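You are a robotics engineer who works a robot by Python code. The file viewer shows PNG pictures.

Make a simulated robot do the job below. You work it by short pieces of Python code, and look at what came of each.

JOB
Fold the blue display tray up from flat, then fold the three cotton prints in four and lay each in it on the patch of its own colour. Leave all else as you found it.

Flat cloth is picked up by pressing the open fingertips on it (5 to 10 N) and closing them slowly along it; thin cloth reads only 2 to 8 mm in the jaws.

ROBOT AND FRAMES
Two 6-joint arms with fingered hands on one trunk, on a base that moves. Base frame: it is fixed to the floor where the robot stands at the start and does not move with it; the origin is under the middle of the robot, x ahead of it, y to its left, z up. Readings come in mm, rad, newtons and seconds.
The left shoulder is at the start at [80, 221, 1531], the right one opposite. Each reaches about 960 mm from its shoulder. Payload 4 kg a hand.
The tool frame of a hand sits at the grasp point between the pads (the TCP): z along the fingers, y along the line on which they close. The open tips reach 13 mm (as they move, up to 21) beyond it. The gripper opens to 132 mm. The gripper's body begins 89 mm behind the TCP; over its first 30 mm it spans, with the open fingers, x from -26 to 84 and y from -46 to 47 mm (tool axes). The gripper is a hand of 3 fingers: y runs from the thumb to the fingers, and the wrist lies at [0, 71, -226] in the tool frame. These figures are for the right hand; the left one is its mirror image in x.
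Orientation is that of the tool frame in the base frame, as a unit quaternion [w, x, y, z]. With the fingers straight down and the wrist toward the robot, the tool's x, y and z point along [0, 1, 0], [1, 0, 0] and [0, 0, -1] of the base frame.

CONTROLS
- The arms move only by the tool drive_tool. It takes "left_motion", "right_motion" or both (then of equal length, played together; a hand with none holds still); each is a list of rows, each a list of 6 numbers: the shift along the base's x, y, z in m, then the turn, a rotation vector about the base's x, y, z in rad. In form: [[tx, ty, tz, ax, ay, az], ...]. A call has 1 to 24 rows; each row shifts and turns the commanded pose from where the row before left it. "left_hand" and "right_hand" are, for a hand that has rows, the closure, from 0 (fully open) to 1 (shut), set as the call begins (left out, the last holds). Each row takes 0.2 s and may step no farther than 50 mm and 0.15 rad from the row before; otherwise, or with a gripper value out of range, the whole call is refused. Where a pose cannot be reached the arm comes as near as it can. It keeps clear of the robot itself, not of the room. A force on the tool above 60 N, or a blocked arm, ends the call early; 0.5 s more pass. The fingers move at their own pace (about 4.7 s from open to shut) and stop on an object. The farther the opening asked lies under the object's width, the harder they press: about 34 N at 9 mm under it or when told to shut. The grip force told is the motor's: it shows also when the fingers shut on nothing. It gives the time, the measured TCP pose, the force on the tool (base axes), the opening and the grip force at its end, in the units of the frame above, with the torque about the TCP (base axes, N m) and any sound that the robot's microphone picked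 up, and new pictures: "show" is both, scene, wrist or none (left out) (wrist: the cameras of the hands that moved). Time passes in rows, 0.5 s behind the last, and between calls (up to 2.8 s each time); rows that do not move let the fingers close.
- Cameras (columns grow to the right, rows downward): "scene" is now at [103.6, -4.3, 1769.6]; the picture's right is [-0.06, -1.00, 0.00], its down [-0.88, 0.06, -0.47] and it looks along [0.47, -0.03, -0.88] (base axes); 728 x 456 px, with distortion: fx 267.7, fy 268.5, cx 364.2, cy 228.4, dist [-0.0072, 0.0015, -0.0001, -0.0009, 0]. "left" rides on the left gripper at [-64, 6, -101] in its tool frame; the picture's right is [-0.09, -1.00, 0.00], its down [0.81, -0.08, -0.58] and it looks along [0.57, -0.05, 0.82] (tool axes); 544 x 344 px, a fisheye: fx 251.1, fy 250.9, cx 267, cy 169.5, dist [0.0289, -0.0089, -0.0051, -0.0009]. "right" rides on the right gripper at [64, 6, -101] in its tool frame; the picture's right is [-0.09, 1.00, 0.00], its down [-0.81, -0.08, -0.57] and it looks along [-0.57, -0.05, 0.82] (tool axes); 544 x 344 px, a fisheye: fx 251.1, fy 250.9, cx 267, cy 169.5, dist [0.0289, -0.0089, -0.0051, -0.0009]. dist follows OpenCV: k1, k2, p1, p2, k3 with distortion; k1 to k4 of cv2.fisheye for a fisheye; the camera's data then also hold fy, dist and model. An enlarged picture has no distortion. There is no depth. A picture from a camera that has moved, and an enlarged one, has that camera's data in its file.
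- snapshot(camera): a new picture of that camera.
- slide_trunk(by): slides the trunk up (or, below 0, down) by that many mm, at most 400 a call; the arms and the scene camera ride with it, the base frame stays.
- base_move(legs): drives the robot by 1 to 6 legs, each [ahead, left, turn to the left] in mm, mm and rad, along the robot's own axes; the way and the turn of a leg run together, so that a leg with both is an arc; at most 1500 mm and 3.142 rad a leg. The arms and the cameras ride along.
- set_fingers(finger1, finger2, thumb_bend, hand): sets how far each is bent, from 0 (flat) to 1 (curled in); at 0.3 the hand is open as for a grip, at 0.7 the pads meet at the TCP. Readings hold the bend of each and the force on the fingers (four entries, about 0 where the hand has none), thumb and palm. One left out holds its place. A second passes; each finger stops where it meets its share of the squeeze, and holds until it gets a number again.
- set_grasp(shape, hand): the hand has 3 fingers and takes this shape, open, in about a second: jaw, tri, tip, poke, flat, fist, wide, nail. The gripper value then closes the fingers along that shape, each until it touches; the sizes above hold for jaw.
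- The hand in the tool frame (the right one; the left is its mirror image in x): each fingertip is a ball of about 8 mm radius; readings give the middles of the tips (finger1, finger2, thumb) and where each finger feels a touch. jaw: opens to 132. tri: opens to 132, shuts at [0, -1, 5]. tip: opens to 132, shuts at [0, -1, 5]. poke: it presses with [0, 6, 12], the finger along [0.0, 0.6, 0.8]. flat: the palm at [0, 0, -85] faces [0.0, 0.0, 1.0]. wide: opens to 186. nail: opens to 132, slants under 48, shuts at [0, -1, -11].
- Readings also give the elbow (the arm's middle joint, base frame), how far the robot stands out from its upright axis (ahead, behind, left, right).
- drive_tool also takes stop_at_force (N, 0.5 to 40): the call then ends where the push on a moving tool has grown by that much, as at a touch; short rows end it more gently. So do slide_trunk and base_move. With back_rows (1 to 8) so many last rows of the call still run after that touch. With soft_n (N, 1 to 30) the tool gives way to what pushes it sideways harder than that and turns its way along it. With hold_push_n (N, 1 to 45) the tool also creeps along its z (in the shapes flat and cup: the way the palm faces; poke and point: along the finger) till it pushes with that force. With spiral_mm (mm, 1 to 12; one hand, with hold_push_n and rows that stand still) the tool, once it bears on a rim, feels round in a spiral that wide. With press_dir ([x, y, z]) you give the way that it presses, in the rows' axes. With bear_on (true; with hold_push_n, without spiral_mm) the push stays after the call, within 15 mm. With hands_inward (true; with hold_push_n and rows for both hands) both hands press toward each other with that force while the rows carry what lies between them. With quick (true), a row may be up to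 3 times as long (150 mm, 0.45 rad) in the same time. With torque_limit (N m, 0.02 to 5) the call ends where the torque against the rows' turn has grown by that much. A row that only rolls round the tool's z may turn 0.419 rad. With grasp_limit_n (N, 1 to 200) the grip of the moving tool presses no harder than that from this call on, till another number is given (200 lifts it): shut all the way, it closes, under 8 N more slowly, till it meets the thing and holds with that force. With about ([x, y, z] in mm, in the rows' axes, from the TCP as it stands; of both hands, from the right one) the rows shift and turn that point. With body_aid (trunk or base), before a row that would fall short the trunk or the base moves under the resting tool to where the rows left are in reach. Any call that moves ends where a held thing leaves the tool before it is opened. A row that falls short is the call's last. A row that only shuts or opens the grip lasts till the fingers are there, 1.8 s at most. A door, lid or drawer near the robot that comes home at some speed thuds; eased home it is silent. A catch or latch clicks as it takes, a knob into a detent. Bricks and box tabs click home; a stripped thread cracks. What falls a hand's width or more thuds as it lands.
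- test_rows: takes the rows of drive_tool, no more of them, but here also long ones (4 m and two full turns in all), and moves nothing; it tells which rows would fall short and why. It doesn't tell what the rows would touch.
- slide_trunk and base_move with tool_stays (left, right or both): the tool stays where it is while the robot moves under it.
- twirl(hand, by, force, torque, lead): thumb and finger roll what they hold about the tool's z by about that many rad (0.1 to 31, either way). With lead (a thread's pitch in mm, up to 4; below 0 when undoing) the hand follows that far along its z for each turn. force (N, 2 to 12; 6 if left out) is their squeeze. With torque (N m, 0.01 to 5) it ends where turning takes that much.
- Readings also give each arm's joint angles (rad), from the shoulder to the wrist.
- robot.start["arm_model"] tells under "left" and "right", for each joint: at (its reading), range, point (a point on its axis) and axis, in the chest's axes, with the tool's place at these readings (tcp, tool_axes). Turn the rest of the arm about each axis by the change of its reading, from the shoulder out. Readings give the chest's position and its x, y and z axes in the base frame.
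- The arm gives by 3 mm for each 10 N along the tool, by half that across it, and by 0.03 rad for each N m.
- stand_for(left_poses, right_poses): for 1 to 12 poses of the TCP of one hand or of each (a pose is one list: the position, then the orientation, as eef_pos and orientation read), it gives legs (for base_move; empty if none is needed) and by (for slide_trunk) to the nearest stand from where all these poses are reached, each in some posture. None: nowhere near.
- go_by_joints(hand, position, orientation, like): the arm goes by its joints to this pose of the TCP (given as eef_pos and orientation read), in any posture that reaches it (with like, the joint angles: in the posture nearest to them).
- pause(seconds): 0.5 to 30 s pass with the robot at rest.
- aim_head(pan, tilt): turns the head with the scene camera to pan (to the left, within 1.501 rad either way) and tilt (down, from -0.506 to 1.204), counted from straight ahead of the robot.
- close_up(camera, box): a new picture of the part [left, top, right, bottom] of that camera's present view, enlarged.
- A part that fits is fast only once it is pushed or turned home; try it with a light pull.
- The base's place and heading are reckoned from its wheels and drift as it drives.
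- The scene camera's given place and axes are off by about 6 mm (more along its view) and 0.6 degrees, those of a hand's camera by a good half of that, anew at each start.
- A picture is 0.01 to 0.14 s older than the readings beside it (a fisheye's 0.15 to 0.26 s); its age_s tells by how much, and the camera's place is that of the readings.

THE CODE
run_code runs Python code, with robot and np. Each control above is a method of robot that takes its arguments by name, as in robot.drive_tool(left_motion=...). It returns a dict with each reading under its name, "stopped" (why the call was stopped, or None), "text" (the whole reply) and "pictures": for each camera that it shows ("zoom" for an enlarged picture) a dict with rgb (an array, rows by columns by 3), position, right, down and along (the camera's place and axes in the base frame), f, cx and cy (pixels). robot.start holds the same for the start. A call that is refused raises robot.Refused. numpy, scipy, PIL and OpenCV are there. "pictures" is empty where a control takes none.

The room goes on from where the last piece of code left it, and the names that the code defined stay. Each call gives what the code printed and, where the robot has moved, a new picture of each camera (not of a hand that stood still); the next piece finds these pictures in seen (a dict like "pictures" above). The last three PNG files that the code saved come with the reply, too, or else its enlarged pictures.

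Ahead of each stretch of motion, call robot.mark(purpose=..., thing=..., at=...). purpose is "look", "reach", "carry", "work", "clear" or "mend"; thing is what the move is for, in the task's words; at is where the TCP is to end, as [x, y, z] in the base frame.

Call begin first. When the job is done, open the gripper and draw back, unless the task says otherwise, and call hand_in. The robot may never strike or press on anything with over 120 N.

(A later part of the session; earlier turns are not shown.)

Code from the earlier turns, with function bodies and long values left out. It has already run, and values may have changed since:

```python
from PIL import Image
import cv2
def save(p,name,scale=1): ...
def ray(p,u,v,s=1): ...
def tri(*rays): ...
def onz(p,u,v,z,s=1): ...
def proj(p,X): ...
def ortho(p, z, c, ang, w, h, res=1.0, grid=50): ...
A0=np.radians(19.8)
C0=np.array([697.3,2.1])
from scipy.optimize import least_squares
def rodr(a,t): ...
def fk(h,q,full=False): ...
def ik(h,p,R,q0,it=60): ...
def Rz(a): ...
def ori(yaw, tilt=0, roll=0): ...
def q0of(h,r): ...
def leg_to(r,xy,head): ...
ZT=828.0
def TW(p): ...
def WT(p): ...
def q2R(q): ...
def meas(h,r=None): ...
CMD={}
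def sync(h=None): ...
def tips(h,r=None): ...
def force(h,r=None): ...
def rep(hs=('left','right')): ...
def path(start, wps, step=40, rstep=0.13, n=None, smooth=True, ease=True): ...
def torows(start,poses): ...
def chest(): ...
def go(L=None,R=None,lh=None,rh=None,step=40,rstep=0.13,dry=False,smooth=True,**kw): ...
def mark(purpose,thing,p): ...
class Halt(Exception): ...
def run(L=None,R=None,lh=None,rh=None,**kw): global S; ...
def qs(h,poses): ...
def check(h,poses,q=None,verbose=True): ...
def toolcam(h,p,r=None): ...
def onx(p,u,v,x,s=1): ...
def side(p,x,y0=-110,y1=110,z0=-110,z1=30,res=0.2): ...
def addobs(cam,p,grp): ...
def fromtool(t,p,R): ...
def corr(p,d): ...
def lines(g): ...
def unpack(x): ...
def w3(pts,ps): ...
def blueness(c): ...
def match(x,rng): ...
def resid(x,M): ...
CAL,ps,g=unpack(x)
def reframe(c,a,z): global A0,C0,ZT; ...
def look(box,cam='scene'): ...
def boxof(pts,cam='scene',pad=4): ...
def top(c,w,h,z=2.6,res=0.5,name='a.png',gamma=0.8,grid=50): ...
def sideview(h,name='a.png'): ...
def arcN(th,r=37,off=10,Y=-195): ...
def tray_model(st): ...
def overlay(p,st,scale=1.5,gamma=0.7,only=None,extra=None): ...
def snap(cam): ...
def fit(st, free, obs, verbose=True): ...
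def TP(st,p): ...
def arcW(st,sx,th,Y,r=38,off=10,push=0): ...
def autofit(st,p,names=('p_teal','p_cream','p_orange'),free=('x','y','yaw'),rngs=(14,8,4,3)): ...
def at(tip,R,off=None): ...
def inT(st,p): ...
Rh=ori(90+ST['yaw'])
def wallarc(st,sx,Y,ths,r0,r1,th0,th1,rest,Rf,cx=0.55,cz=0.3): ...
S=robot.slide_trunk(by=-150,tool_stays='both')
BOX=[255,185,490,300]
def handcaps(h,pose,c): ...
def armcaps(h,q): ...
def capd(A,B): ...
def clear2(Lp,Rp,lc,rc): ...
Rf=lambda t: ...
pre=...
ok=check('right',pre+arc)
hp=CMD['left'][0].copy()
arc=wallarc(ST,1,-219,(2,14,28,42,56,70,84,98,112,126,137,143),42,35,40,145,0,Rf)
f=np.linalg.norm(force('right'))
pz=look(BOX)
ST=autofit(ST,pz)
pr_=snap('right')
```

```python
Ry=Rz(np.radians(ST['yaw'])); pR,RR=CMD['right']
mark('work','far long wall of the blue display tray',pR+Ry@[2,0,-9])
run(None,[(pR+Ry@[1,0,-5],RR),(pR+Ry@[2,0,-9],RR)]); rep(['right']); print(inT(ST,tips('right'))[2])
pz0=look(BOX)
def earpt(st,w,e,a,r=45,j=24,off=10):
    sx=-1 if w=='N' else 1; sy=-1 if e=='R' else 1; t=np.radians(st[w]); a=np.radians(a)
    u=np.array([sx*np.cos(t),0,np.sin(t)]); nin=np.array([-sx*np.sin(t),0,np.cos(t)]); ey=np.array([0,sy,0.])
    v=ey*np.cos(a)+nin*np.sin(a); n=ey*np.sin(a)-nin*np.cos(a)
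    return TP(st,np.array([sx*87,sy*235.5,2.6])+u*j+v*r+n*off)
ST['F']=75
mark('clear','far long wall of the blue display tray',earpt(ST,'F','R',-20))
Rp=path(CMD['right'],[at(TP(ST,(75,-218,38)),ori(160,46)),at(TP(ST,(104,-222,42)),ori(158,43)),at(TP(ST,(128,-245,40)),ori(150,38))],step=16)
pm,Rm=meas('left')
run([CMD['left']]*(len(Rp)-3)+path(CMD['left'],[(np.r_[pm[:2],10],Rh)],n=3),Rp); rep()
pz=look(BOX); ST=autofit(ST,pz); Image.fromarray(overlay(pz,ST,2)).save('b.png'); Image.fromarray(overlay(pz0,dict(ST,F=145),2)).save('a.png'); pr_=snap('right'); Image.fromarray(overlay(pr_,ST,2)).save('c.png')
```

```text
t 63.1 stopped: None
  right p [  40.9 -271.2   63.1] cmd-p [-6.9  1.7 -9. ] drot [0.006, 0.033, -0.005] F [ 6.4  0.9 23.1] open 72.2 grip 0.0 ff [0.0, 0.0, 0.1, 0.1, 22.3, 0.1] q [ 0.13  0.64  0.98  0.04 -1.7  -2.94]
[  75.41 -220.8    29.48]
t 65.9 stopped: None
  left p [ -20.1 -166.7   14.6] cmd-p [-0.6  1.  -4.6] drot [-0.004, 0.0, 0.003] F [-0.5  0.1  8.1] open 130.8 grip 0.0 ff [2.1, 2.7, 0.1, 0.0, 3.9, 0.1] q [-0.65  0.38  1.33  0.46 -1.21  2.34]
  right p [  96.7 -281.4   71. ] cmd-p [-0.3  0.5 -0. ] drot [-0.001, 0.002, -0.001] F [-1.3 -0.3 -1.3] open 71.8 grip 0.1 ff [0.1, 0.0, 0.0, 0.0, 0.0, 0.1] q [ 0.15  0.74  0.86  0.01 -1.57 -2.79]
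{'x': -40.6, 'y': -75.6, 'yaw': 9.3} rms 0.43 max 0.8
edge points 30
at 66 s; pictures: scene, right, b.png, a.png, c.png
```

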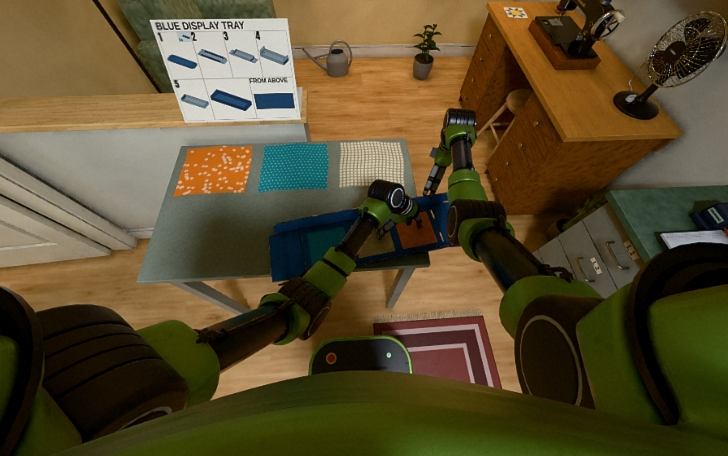

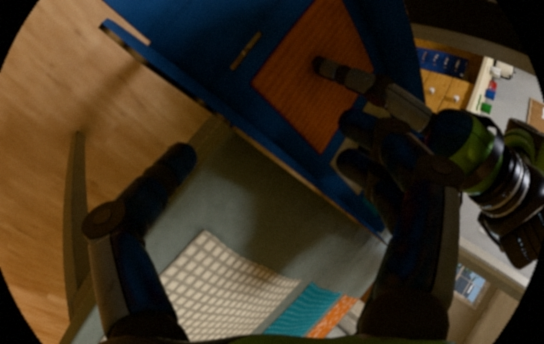

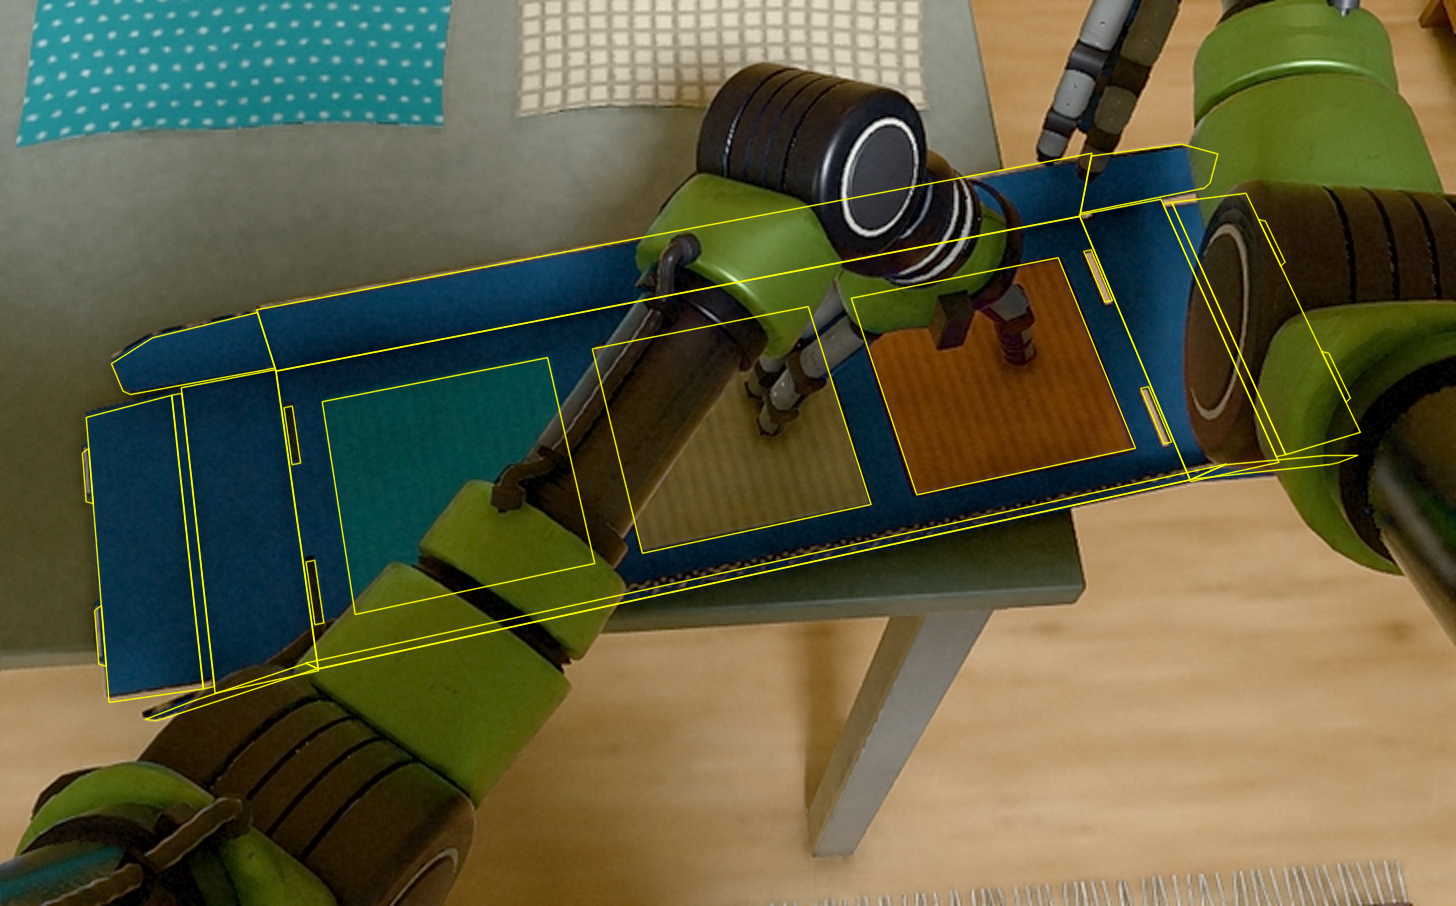

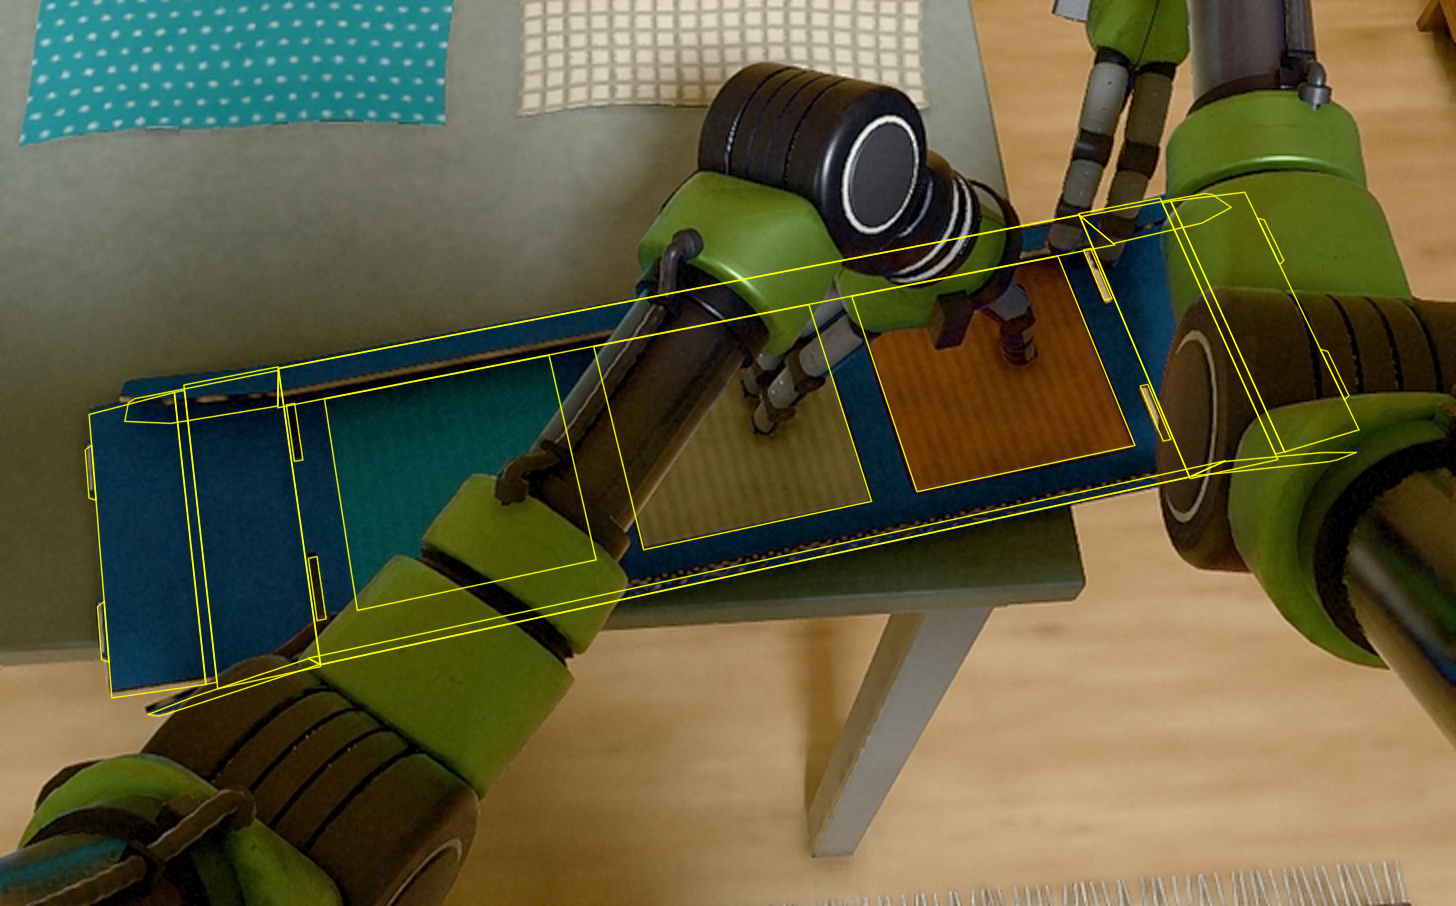

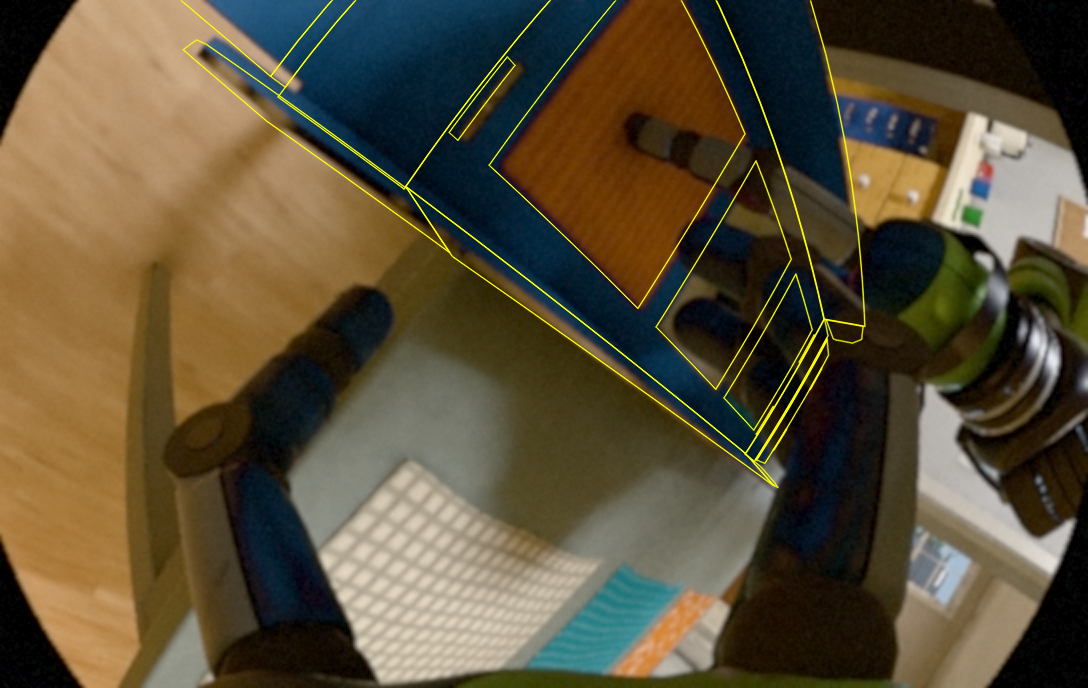

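```python
def endpt(st,e,s,Z,X=0): return TP(st,(X,(-1 if e=='R' else 1)*(235.5+s),Z))
def flap(a1,a2,a3,r=30,off=10.5):
    t1,t2,t3=np.radians([a1,a1+a2,a1+a2+a3]); u=lambda t:np.array([np.cos(t),np.sin(t)])
    return np.array([0,2.6])+51.5*u(t1)+5.5*u(t2)+r*u(t3)+off*u(t3-np.pi/2)
STn=dict(ST,y=ST['y']+72); yw=STn['yaw']
def earpath(st,w,e,y0,y1,tilt=42,amax=155):
    A=np.array([-22,0,22,44,66,88,110,130,146,amax]); return [at(earpt(st,w,e,a,r=np.interp(a,[0,amax],[48,44])),ori(np.interp(a,[-22,120],[y0,y1]),tilt)) for a in A]
eF=earpath(STn,'F','R',135,100); eN=earpath(STn,'N','R',80,104)
cur=[at(endpt(STn,'R',*flap(*a[:3],r=a[3])),ori(90+yw,a[4])) for a in ((-6,0,0,38,50),(15,6,5,36,50),(30,12,10,34,50),(60,20,17,32,50),(88,22,19,30,48),(90,50,30,30,38),(90,85,40,30,25))]
lock=[(endpt(STn,'R',-3,24),ori(90+yw,0))]
hold=(TP(STn,(0,30,7)),ori(90+yw))
S0=S
for dz in (0,60,100,140):
    S=dict(S0); S['chest position']=np.array(S0['chest position'])+[0,0,dz]; S['right_eef_pos']=np.array(S0['right_eef_pos'])+[0,0,dz]; S['left_eef_pos']=np.array(S0['left_eef_pos'])+[0,0,dz]
    print(dz,clear2([hold],eF+eN+cur+lock,0,0.45))
    for nm,pp in (('eF',eF),('eN',eN),('cur',cur),('lock',lock)): print(nm,end=' '); check('right',pp,q=np.array([0.2,0.3,1.3,0,-1.5,-2.1]))
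S=S0
```

```text
0 (73.7, 't0/f2')
eF right n 10 err [0.05 0.  ] margin [1.7  1.39 0.69 2.81 0.16 0.51] min|q5| 1.53 end [ 0.05  0.4   1.41  0.05 -1.82 -1.8 ]
eN right n 10 err [0. 0.] margin [1.47 1.1  0.62 2.81 0.06 1.03] min|q5| 1.91 end [ 0.13  0.07  1.85  0.06 -1.94 -1.94]
cur right n 7 err [8.87 0.04] margin [1.48 1.36 0.8  2.61 0.   0.88] min|q5| 1.72 end [-0.08  0.2   1.76 -0.26 -1.92 -1.77]
lock right n 1 err [0. 0.] margin [1.72 1.32 0.92 2.17 0.27 1.25] min|q5| 1.74 end [-0.15  0.17  1.65 -0.69 -1.74 -1.75]
60 (73.7, 't0/f2')
eF right n 10 err [561.5   3. ] margin [1.52 1.18 0.1  0.   0.   0.  ] min|q5| 1.15 end [ 0.12  0.2   1.51 -2.86  2.01 -3.  ]
eN right n 10 err [0.02 0.  ] margin [1.48 1.08 0.78 2.81 0.23 1.03] min|q5| 1.74 end [ 0.12  0.05  1.71  0.05 -1.77 -1.95]
cur right n 7 err [0.05 0.  ] margin [1.48 1.32 0.93 2.62 0.12 0.85] min|q5| 1.53 end [-0.08  0.17  1.62 -0.25 -1.76 -1.72]
lock right n 1 err [0. 0.] margin [1.72 1.31 1.08 2.18 0.4  1.36] min|q5| 1.61 end [-0.15  0.16  1.48 -0.68 -1.61 -1.64]
100 (73.7, 't0/f2')
eF right n 10 err [1204.25    2.84] margin [1.06 0.   0.   0.64 0.   0.  ] min|q5| 1.09 end [ 0.71  2.16  0.03 -1.28  1.29 -3.  ]
eN right n 10 err [0.01 0.  ] margin [1.48 1.08 0.89 2.81 0.35 1.02] min|q5| 1.62 end [ 0.12  0.04  1.59  0.05 -1.66 -1.95]
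cur right n 7 err [0.05 0.  ] margin [1.48 1.32 0.74 2.62 0.23 0.82] min|q5| 1.37 end [-0.08  0.17  1.51 -0.24 -1.65 -1.69]
lock right n 1 err [0. 0.] margin [1.72 1.32 1.21 2.18 0.49 1.44] min|q5| 1.51 end [-0.15  0.17  1.35 -0.68 -1.51 -1.56]
140 (73.7, 't0/f2')
eF right n 10 err [45.05  0.01] margin [1.7  1.43 0.38 2.81 0.59 0.51] min|q5| 1.17 end [ 0.05  0.44  0.93  0.05 -1.38 -1.82]
eN right n 10 err [0.01 0.  ] margin [1.48 1.1  1.03 2.81 0.47 1.02] min|q5| 1.5 end [ 0.12  0.06  1.46  0.05 -1.54 -1.96]
cur right n 7 err [0.03 0.  ] margin [1.48 1.32 0.33 2.62 0.35 0.78] min|q5| 1.12 end [-0.08  0.17  1.39 -0.24 -1.54 -1.66]
lock right n 1 err [0.01 0.  ] margin [1.71 1.35 1.16 2.17 0.59 1.52] min|q5| 1.42 end [-0.15  0.2   1.2  -0.69 -1.42 -1.48]
at 66 s; pictures: none, as the robot has not moved
```

```python
pL,RL=CMD['left']; pL=np.r_[pL[:2],8.5]
mark('work','blue display tray',pL+[0,74,0])
Lp=[(pL,RL)]+path((pL,RL),[(pL+[0,75,0],RL)],step=18)
hp=TP(STn,(0,30,0)); Rh=ori(90+yw)
Lp2=path(Lp[-1],[(pL+[0,73,18],RL),(hp+[0,-6,28],Rh),(hp+[0,0,7],Rh)],step=26)
Rp=path(CMD['right'],[at(earpt(STn,'F','R',-26,r=50),ori(135,42))],n=len(Lp)+len(Lp2))
print(clear2(Lp+Lp2,Rp,0,0.45),len(Lp),len(Lp2))
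run(Lp+Lp2,Rp,lh=0); rep()
BOX=[235,185,480,300]
pz=look(BOX); ST=autofit(STn,pz); Image.fromarray(overlay(pz,ST,2)).save('a.png'); print(inT(ST,tips('right')),inT(ST,tips('left')))
```

```text
(70.5, 't0/f2') 7 7
t 70.0 stopped: None
  left p [-45.1  23.7  13.3] cmd-p [-0.3  2.3 -6.3] drot [-0.006, 0.005, -0.006] F [-2.5 -4.3 15.7] open 130.3 grip 0.1 ff [6.4, 3.2, 0.0, 0.0, 5.7, 0.0] q [-0.31  0.07  1.75  0.58 -1.47  2.11]
  right p [ 103.8 -235.8   51. ] cmd-p [ 0.1  1.3 -0.1] drot [-0.003, 0.001, -0.003] F [-1.6  0.1 -1.1] open 71.8 grip 0.1 ff [0.0, 0.1, 0.1, 0.0, 0.0, 0.1] q [ 0.12  0.78  0.72  0.04 -1.52 -2.5 ]
{'x': -40.0, 'y': -3.8, 'yaw': 9.2} rms 0.45 max 1.2
edge points 37
[[  73.62 -230.61   76.68]
 [  93.18 -215.68   77.43]
 [ 122.77 -277.62   18.47]] [[  9.66 101.94   8.51]
 [-12.43 101.37   8.09]
 [  0.25 -48.54   9.74]]
at 70 s; pictures: scene, right, left, a.png
```

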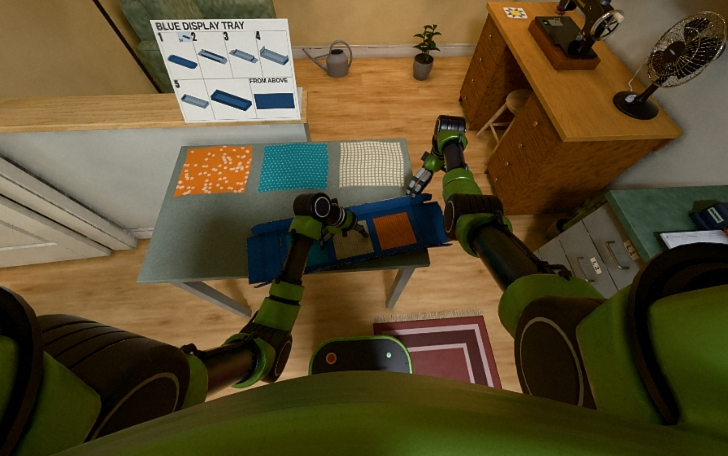

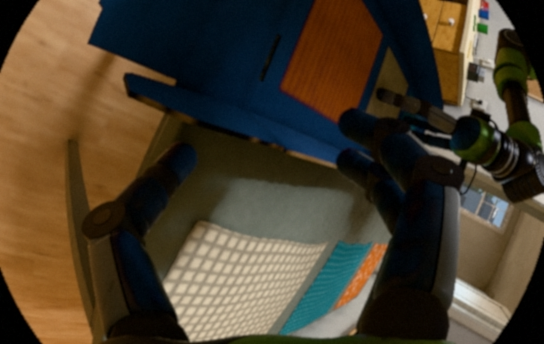

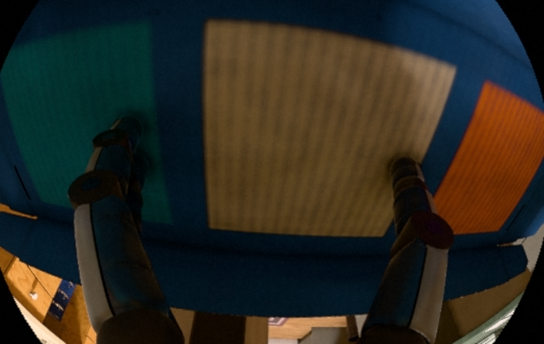

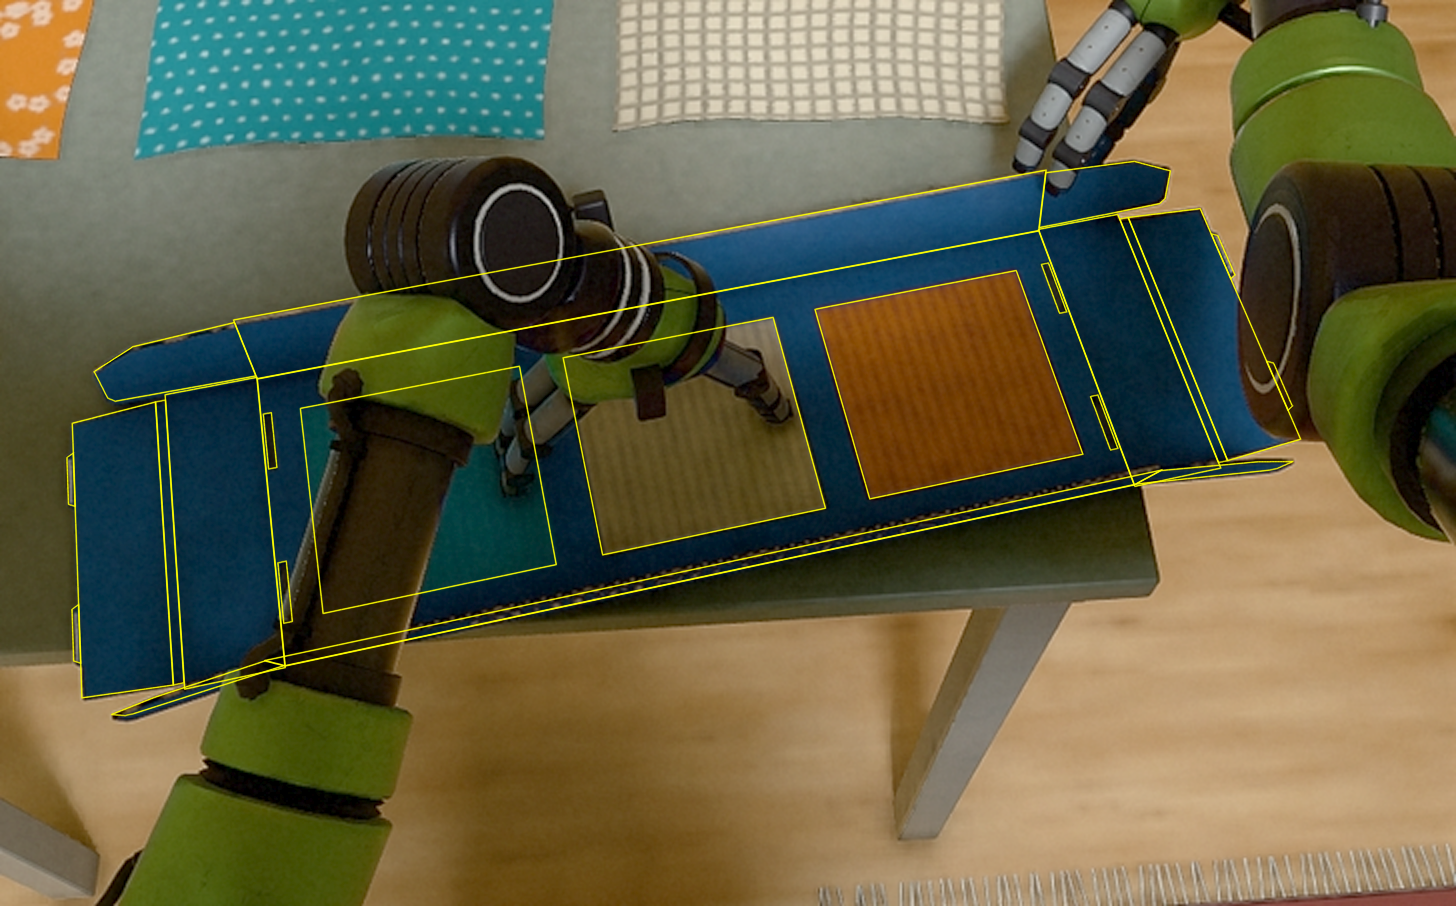

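```python
eF=earpath(ST,'F','R',135,100)[1:]
mark('work','far right ear of the blue display tray',eF[-1][0])
run(None,eF); rep(['right']); pa=snap('right'); pz0=look(BOX)
eN=earpath(ST,'N','R',82,104,tilt=38)
back=path(CMD['right'],[at(earpt(ST,'F','R',115,r=46),ori(99,42)),at(endpt(ST,'R',30,48,40),ori(95,41)),at(endpt(ST,'R',50,70,-50),ori(88,36)),at(endpt(ST,'R',50,68,-112),ori(83,34)),at(earpt(ST,'N','R',-30,r=50),ori(82,38))],step=30)
mark('reach','near right ear of the blue display tray',back[-1][0])
run(None,back); rep(['right'])
pz=look(BOX); pr_=snap('right'); ST['FR']=80
Image.fromarray(overlay(pa,dict(ST,FR=155),2,0.5)).save('a.png'); Image.fromarray(overlay(pz,ST,2)).save('b.png'); Image.fromarray(overlay(pr_,ST,2,0.5)).save('c.png')
```

```text
t 72.3 stopped: None
  right p [  52.8 -161.5   65.9] cmd-p [-0.5  1.1  0.2] drot [-0.001, 0.003, -0.002] F [-1.5 -0.7 -0.7] open 72.0 grip 0.1 ff [0.0, 0.1, 0.0, 0.0, 0.6, 0.0] q [ 0.06  0.39  1.41  0.06 -1.81 -1.81]
right n 11 err [7.67 0.03] margin [1.52 1.09 0.52 2.78 0.   1.15] min|q5| 1.83 end [ 0.34 -0.07  1.97 -0.02 -1.9  -1.8 ]
Traceback (most recent call last):
  File "code46", line 8, in <module>
    run(None,back); rep(['right'])
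    ~~~^^^^^^^^^^^
  File "code13", line 18, in run
    if x and not check(h,x,verbose=False): raise Halt('model says out of reach: '+h)
                                           ^^^^^^^^^^^^^^^^^^^^^^^^^^^^^^^^^^^^^^^^^
Halt: model says out of reach: right
at 72 s; pictures: scene, right, 117_zoom.png
```

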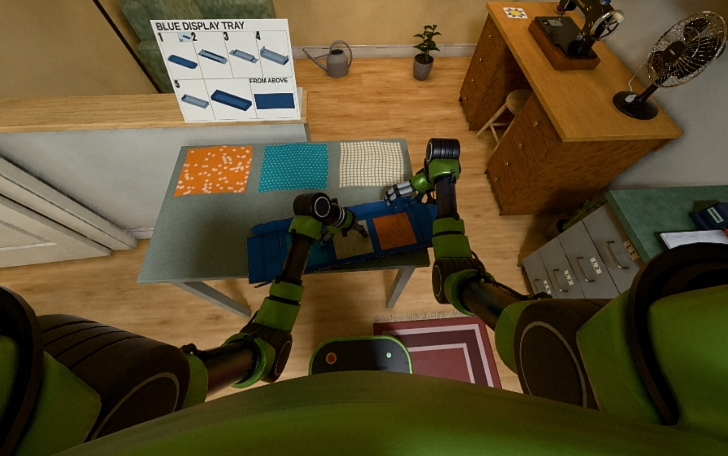

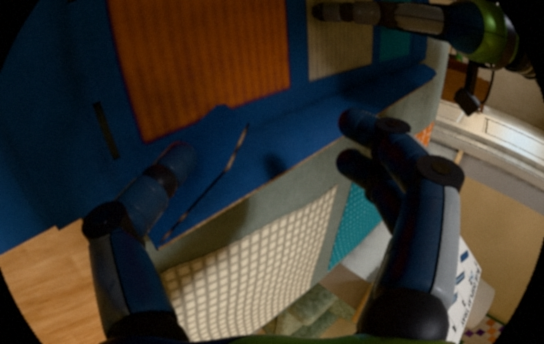

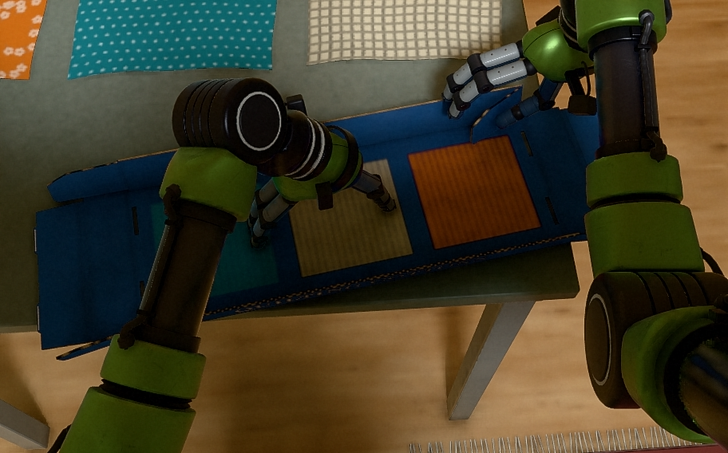

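```python
Image.fromarray(overlay(pa,dict(ST,FR=155),2,0.5)).save('a.png')
mark('reach','near right ear of the blue display tray',eN[0][0])
S=robot.slide_trunk(by=100,tool_stays='both'); rep()
back=path(CMD['right'],[at(earpt(ST,'F','R',115,r=46),ori(99,42)),at(endpt(ST,'R',30,48,40),ori(95,41)),at(endpt(ST,'R',50,70,-50),ori(88,40)),at(endpt(ST,'R',50,68,-112),ori(83,40)),at(earpt(ST,'N','R',-30,r=50),ori(82,42))],step=30)
run(None,back); rep(['right'])
BOX=[250,195,470,300]
pz=look(BOX); pr_=snap('right'); ST=autofit(ST,pz); ST['FR']=80
Image.fromarray(overlay(pz,ST,2)).save('b.png'); Image.fromarray(overlay(pr_,ST,2,0.5)).save('c.png')
```

```text
t 74.5 stopped: None
  left p [-44.9  23.6  13.6] cmd-p [-0.6  2.4 -6.6] drot [-0.002, 0.002, -0.006] F [-3.6 -5.  17. ] open 131.8 grip 0.0 ff [5.3, 4.7, 0.0, 0.0, 6.8, 0.1] q [-0.3   0.07  1.46  0.62 -1.23  1.94]
  right p [  53.1 -161.8   66.4] cmd-p [-0.8  1.4 -0.3] drot [-0.003, 0.002, -0.0] F [-1.6  0.3 -0.8] open 71.5 grip 0.1 ff [0.0, 0.0, 0.1, 0.1, 0.4, 0.0] q [ 0.06  0.4   1.12  0.06 -1.52 -1.83]
t 77.2 stopped: None
  right p [-116.  -264.6   50.5] cmd-p [-0.   0.7 -0.3] drot [0.001, 0.003, 0.002] F [-1.1  0.3  0.2] open 71.3 grip 0.0 ff [0.1, 0.0, 0.0, 0.1, 0.0, 0.0] q [ 0.4  -0.08  1.68  0.05 -1.61 -1.85]
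{'x': -39.6, 'y': -4.0, 'yaw': 9.3} rms 0.49 max 2.3
edge points 48
at 77 s; pictures: scene, right, a.png, b.png, c.png
```

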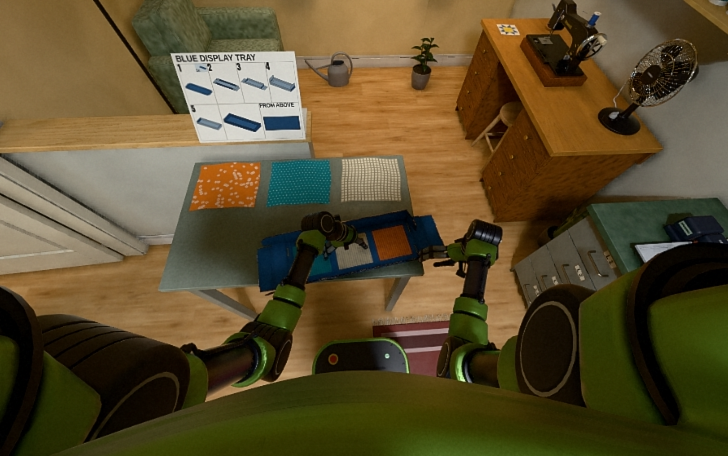

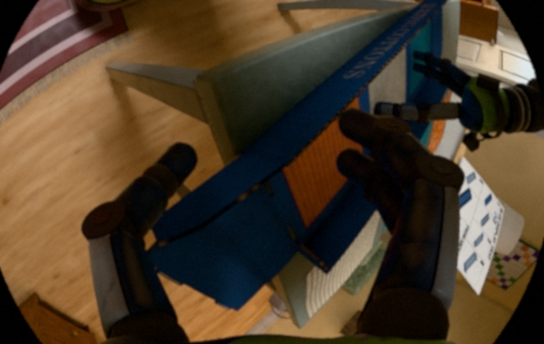

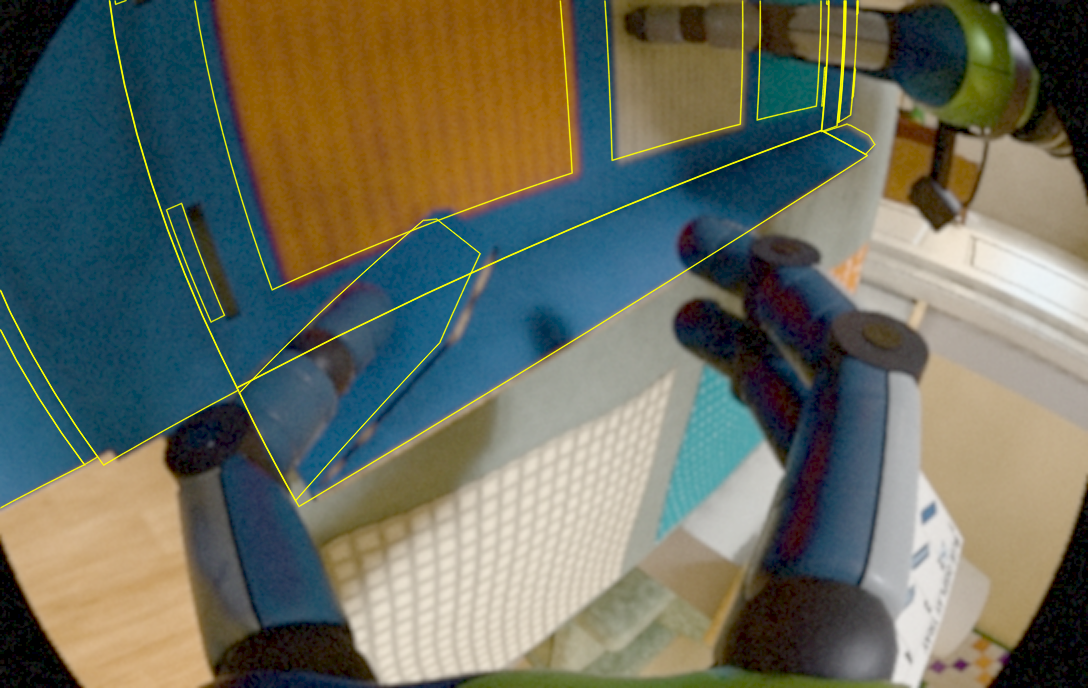

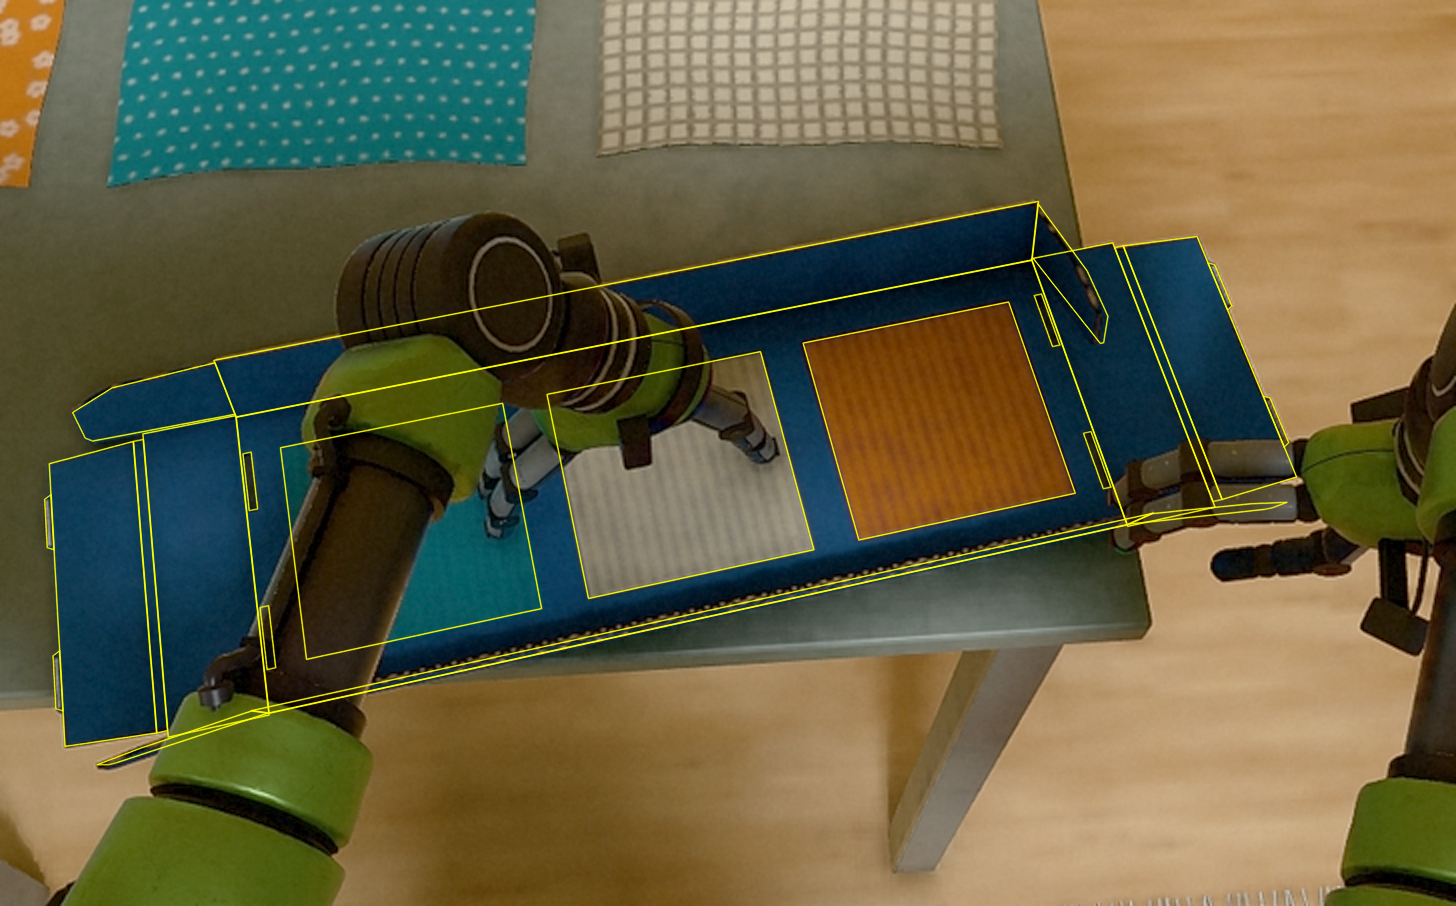

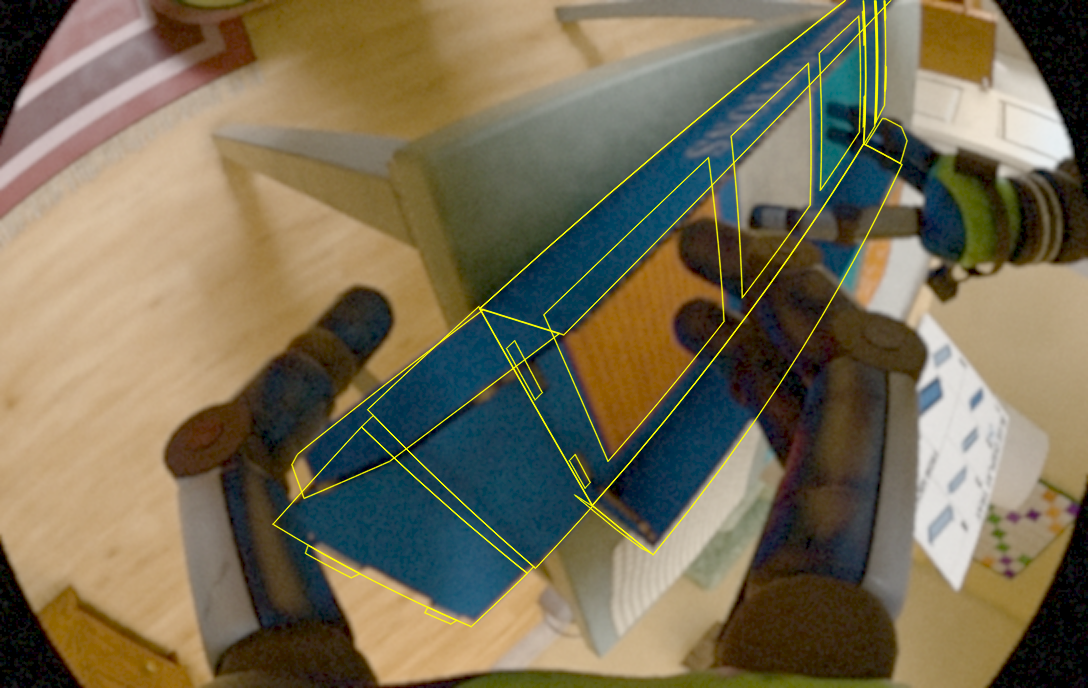

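```python
RC=[(pa,dict(ST)),(pr_,dict(ST))]
eN=earpath(ST,'N','R',82,104,tilt=42,amax=158)[1:]
mark('work','near right ear of the blue display tray',eN[-1][0])
run(None,eN); rep(['right']); RC.append((snap('right'),dict(ST)))
yw=ST['yaw']; Re=ori(90+yw,50)
back=path(CMD['right'],[at(earpt(ST,'N','R',112,r=46),ori(104,42)),at(endpt(ST,'R',40,36,-35),ori(102,44)),at(endpt(ST,'R',95,28,-10),ori(100,48)),at(endpt(ST,'R',124,6),Re),at(endpt(ST,'R',118,-15),Re),at(endpt(ST,'R',96,-17),Re)],step=24)
mark('reach','right end wall of the blue display tray',back[-1][0])
run(None,back); rep(['right']); print(inT(ST,tips('right')))
pz=look(BOX); pr_=snap('right'); ST['NR']=82; RC.append((pr_,dict(ST)))
Image.fromarray(overlay(pz,ST,2)).save('b.png'); Image.fromarray(overlay(pr_,ST,2,0.5)).save('c.png')
```

```text
t 79.8 stopped: None
  right p [ -81.9 -182.6   66.1] cmd-p [-0.5  1.3 -0.5] drot [0.0, 0.001, 0.003] F [-0.6 -0.1 -0.3] open 70.8 grip 0.1 ff [0.0, 0.0, 0.0, 0.1, 0.6, 0.0] q [ 0.13  0.04  1.6   0.05 -1.65 -1.96]
t 82.6 stopped: None
  right p [   9.7 -307.    20.4] cmd-p [ 0.1  1.2 -0.3] drot [-0.001, 0.005, 0.002] F [-1.   0.4 -0.5] open 73.0 grip 0.0 ff [0.1, 0.0, 0.0, 0.0, 0.0, 0.0] q [ 0.4   0.48  0.79  0.17 -1.37 -2.19]
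[[ -13.04 -275.24   50.74]
 [  11.56 -274.78   51.62]
 [   0.11 -332.9   -17.79]]
at 83 s; pictures: scene, right, b.png, c.png
```

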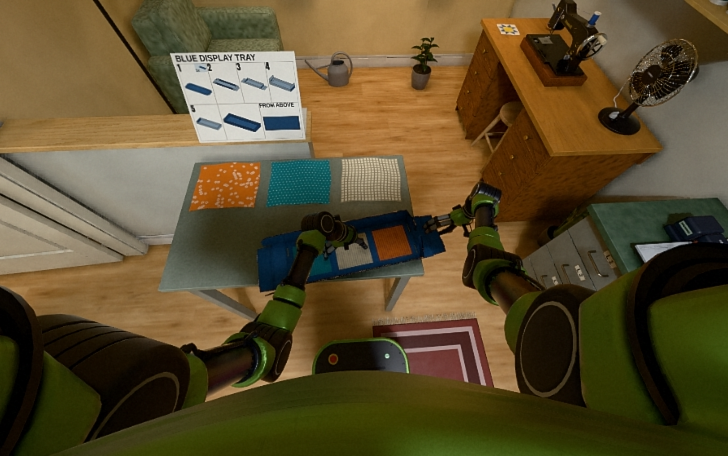

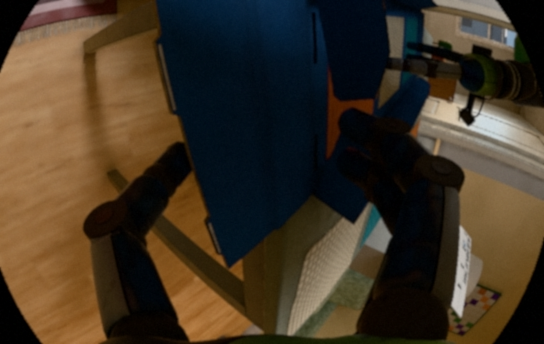

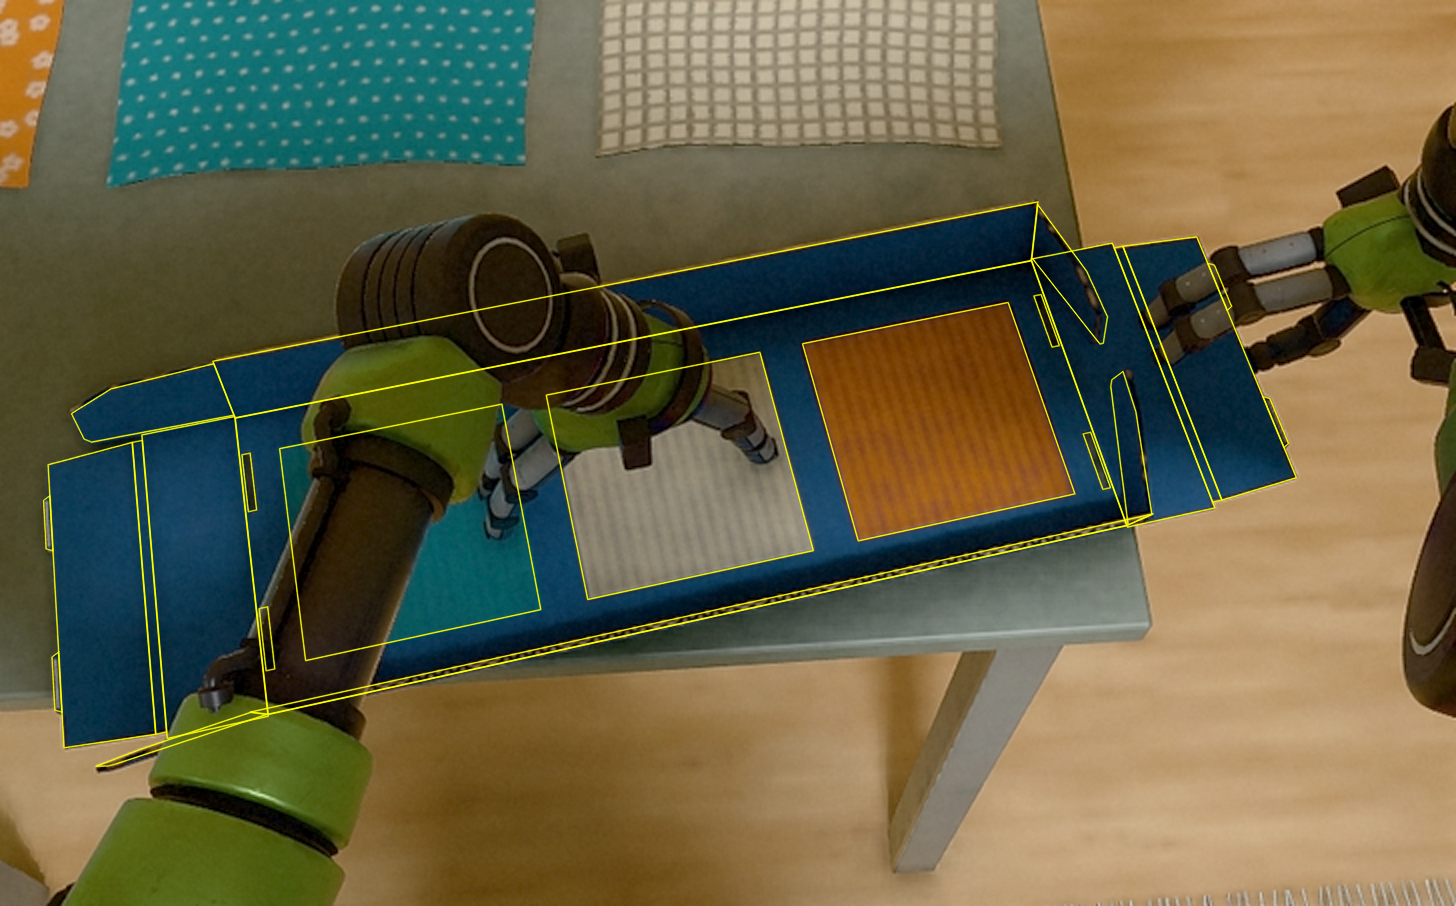

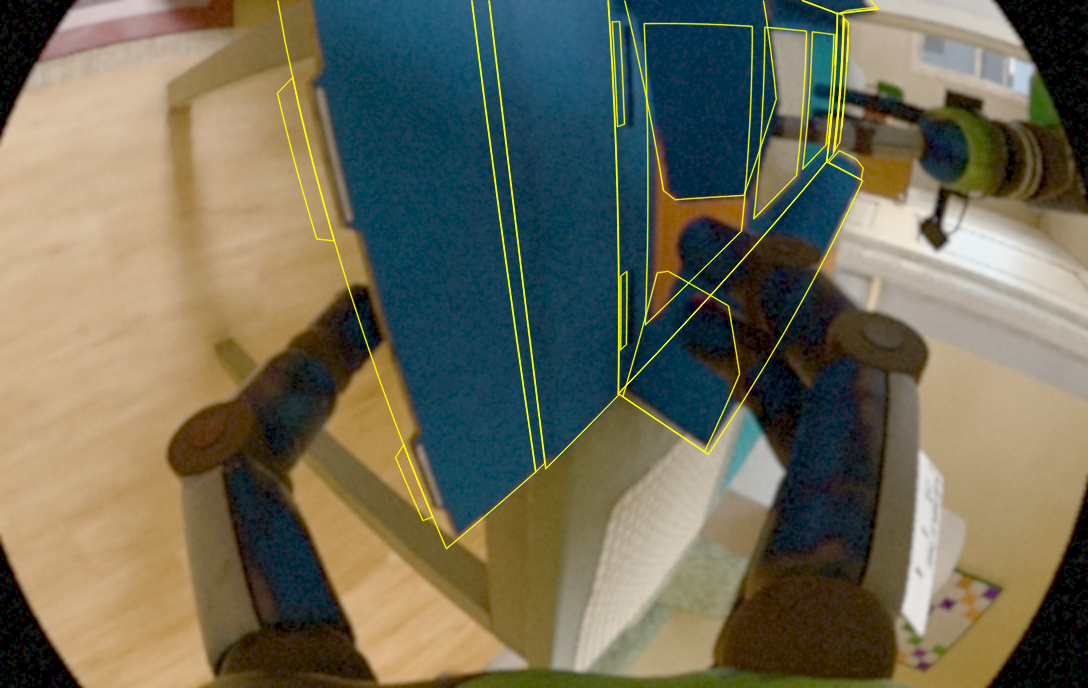

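```python
def edgeobs(st,p,rng,names=('p_teal','p_cream','p_orange')):
    rgb=p['rgb'].astype(np.float32); H,W=rgb.shape[:2]; m=tray_model(st); O=[]
    for n in names:
        poly=m[n]; cen=poly.mean(0)
        for i in range(4):
            a,b=poly[i],poly[(i+1)%4]; nn=(a+b)/2-cen; nn/=np.linalg.norm(nn)
            for t in np.linspace(0.1,0.9,8):
                ss=np.arange(-rng,rng+.01,0.25); pts=a+t*(b-a)+ss[:,None]*nn
                uv=proj(p,pts@Rz(A0).T+[C0[0],C0[1],ZT]).astype(np.float32)
                if uv.min()<2 or uv[:,0].max()>W-3 or uv[:,1].max()>H-3: continue
                col=cv2.remap(rgb,uv[:,0][None],uv[:,1][None],cv2.INTER_LINEAR)[0]
                ci,co=col[:4].mean(0)+3,col[-4:].mean(0)+3
                if not(co[2]>1.3*co[1] and co[2]>1.8*co[0]): continue
                good={'p_teal':ci[1]>2*ci[0] and ci[2]<1.2*ci[1],'p_cream':ci[0]>=ci[1]>=ci[2] and ci[2]>0.5*ci[0] and ci[0]>40,'p_orange':ci[0]>1.5*ci[1] and ci[0]>3*ci[2]}[n]
                if not good: continue
                f=(col-co)@(ci-co)/np.dot(ci-co,ci-co); k=np.argmin(np.abs(np.convolve(f,np.ones(3)/3,'same')[2:-2]-0.5))+2
                O.append((TW(a),TW(b),tuple(uv[k])))
    return O
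man=[(pr_,TW(tray_model(ST)['R3'][1]),(459/2,535/2)),(pr_,TW(tray_model(ST)['F'][2]),(710/2,441/2))]
d=np.zeros(6)
for rng in (10,6,4):
    OO=[(p,o) for p,st in RC for o in edgeobs(st,corr(p,d),rng)]
    def res(d):
        out=[]
        for p,(a,b,uv) in OO:
            o,v=ray(corr(p,d),*uv); n=np.cross(v,b-a); out.append((a-o)@n/np.linalg.norm(n))
        for p,X,uv in man:
            o,v=ray(corr(p,d),*uv); out+=list(np.cross(X-o,v))
        return np.r_[out,(d[:3]+CAL['right'][:3])/3,(d[3:]+CAL['right'][3:])/6]
    sol=least_squares(res,d,loss='soft_l1'); d=sol.x; print(len(OO),d,np.sqrt((sol.fun**2).mean()))
Image.fromarray(overlay(corr(pr_,d),ST,2,0.5)).save('c.png')
print(proj(corr(pr_,d),[TW(t) for t in tips('right')])*2, CAL['right']+d)
```

```text
161 [-4.7   0.92 -4.15 -1.99  4.74 -1.16] 1.036666682274519
144 [-5.16  1.46 -3.81  0.62  7.07 -1.78] 0.7097959635425718
116 [-5.54  1.62 -3.86  1.41  8.98 -1.31] 0.7150306301153886
[[711.29 241.06]
 [706.21 324.3 ]
 [365.93 313.89]] [-1.96  2.39 -2.32  0.19  5.51  0.73]
at 83 s; pictures: c.png
```

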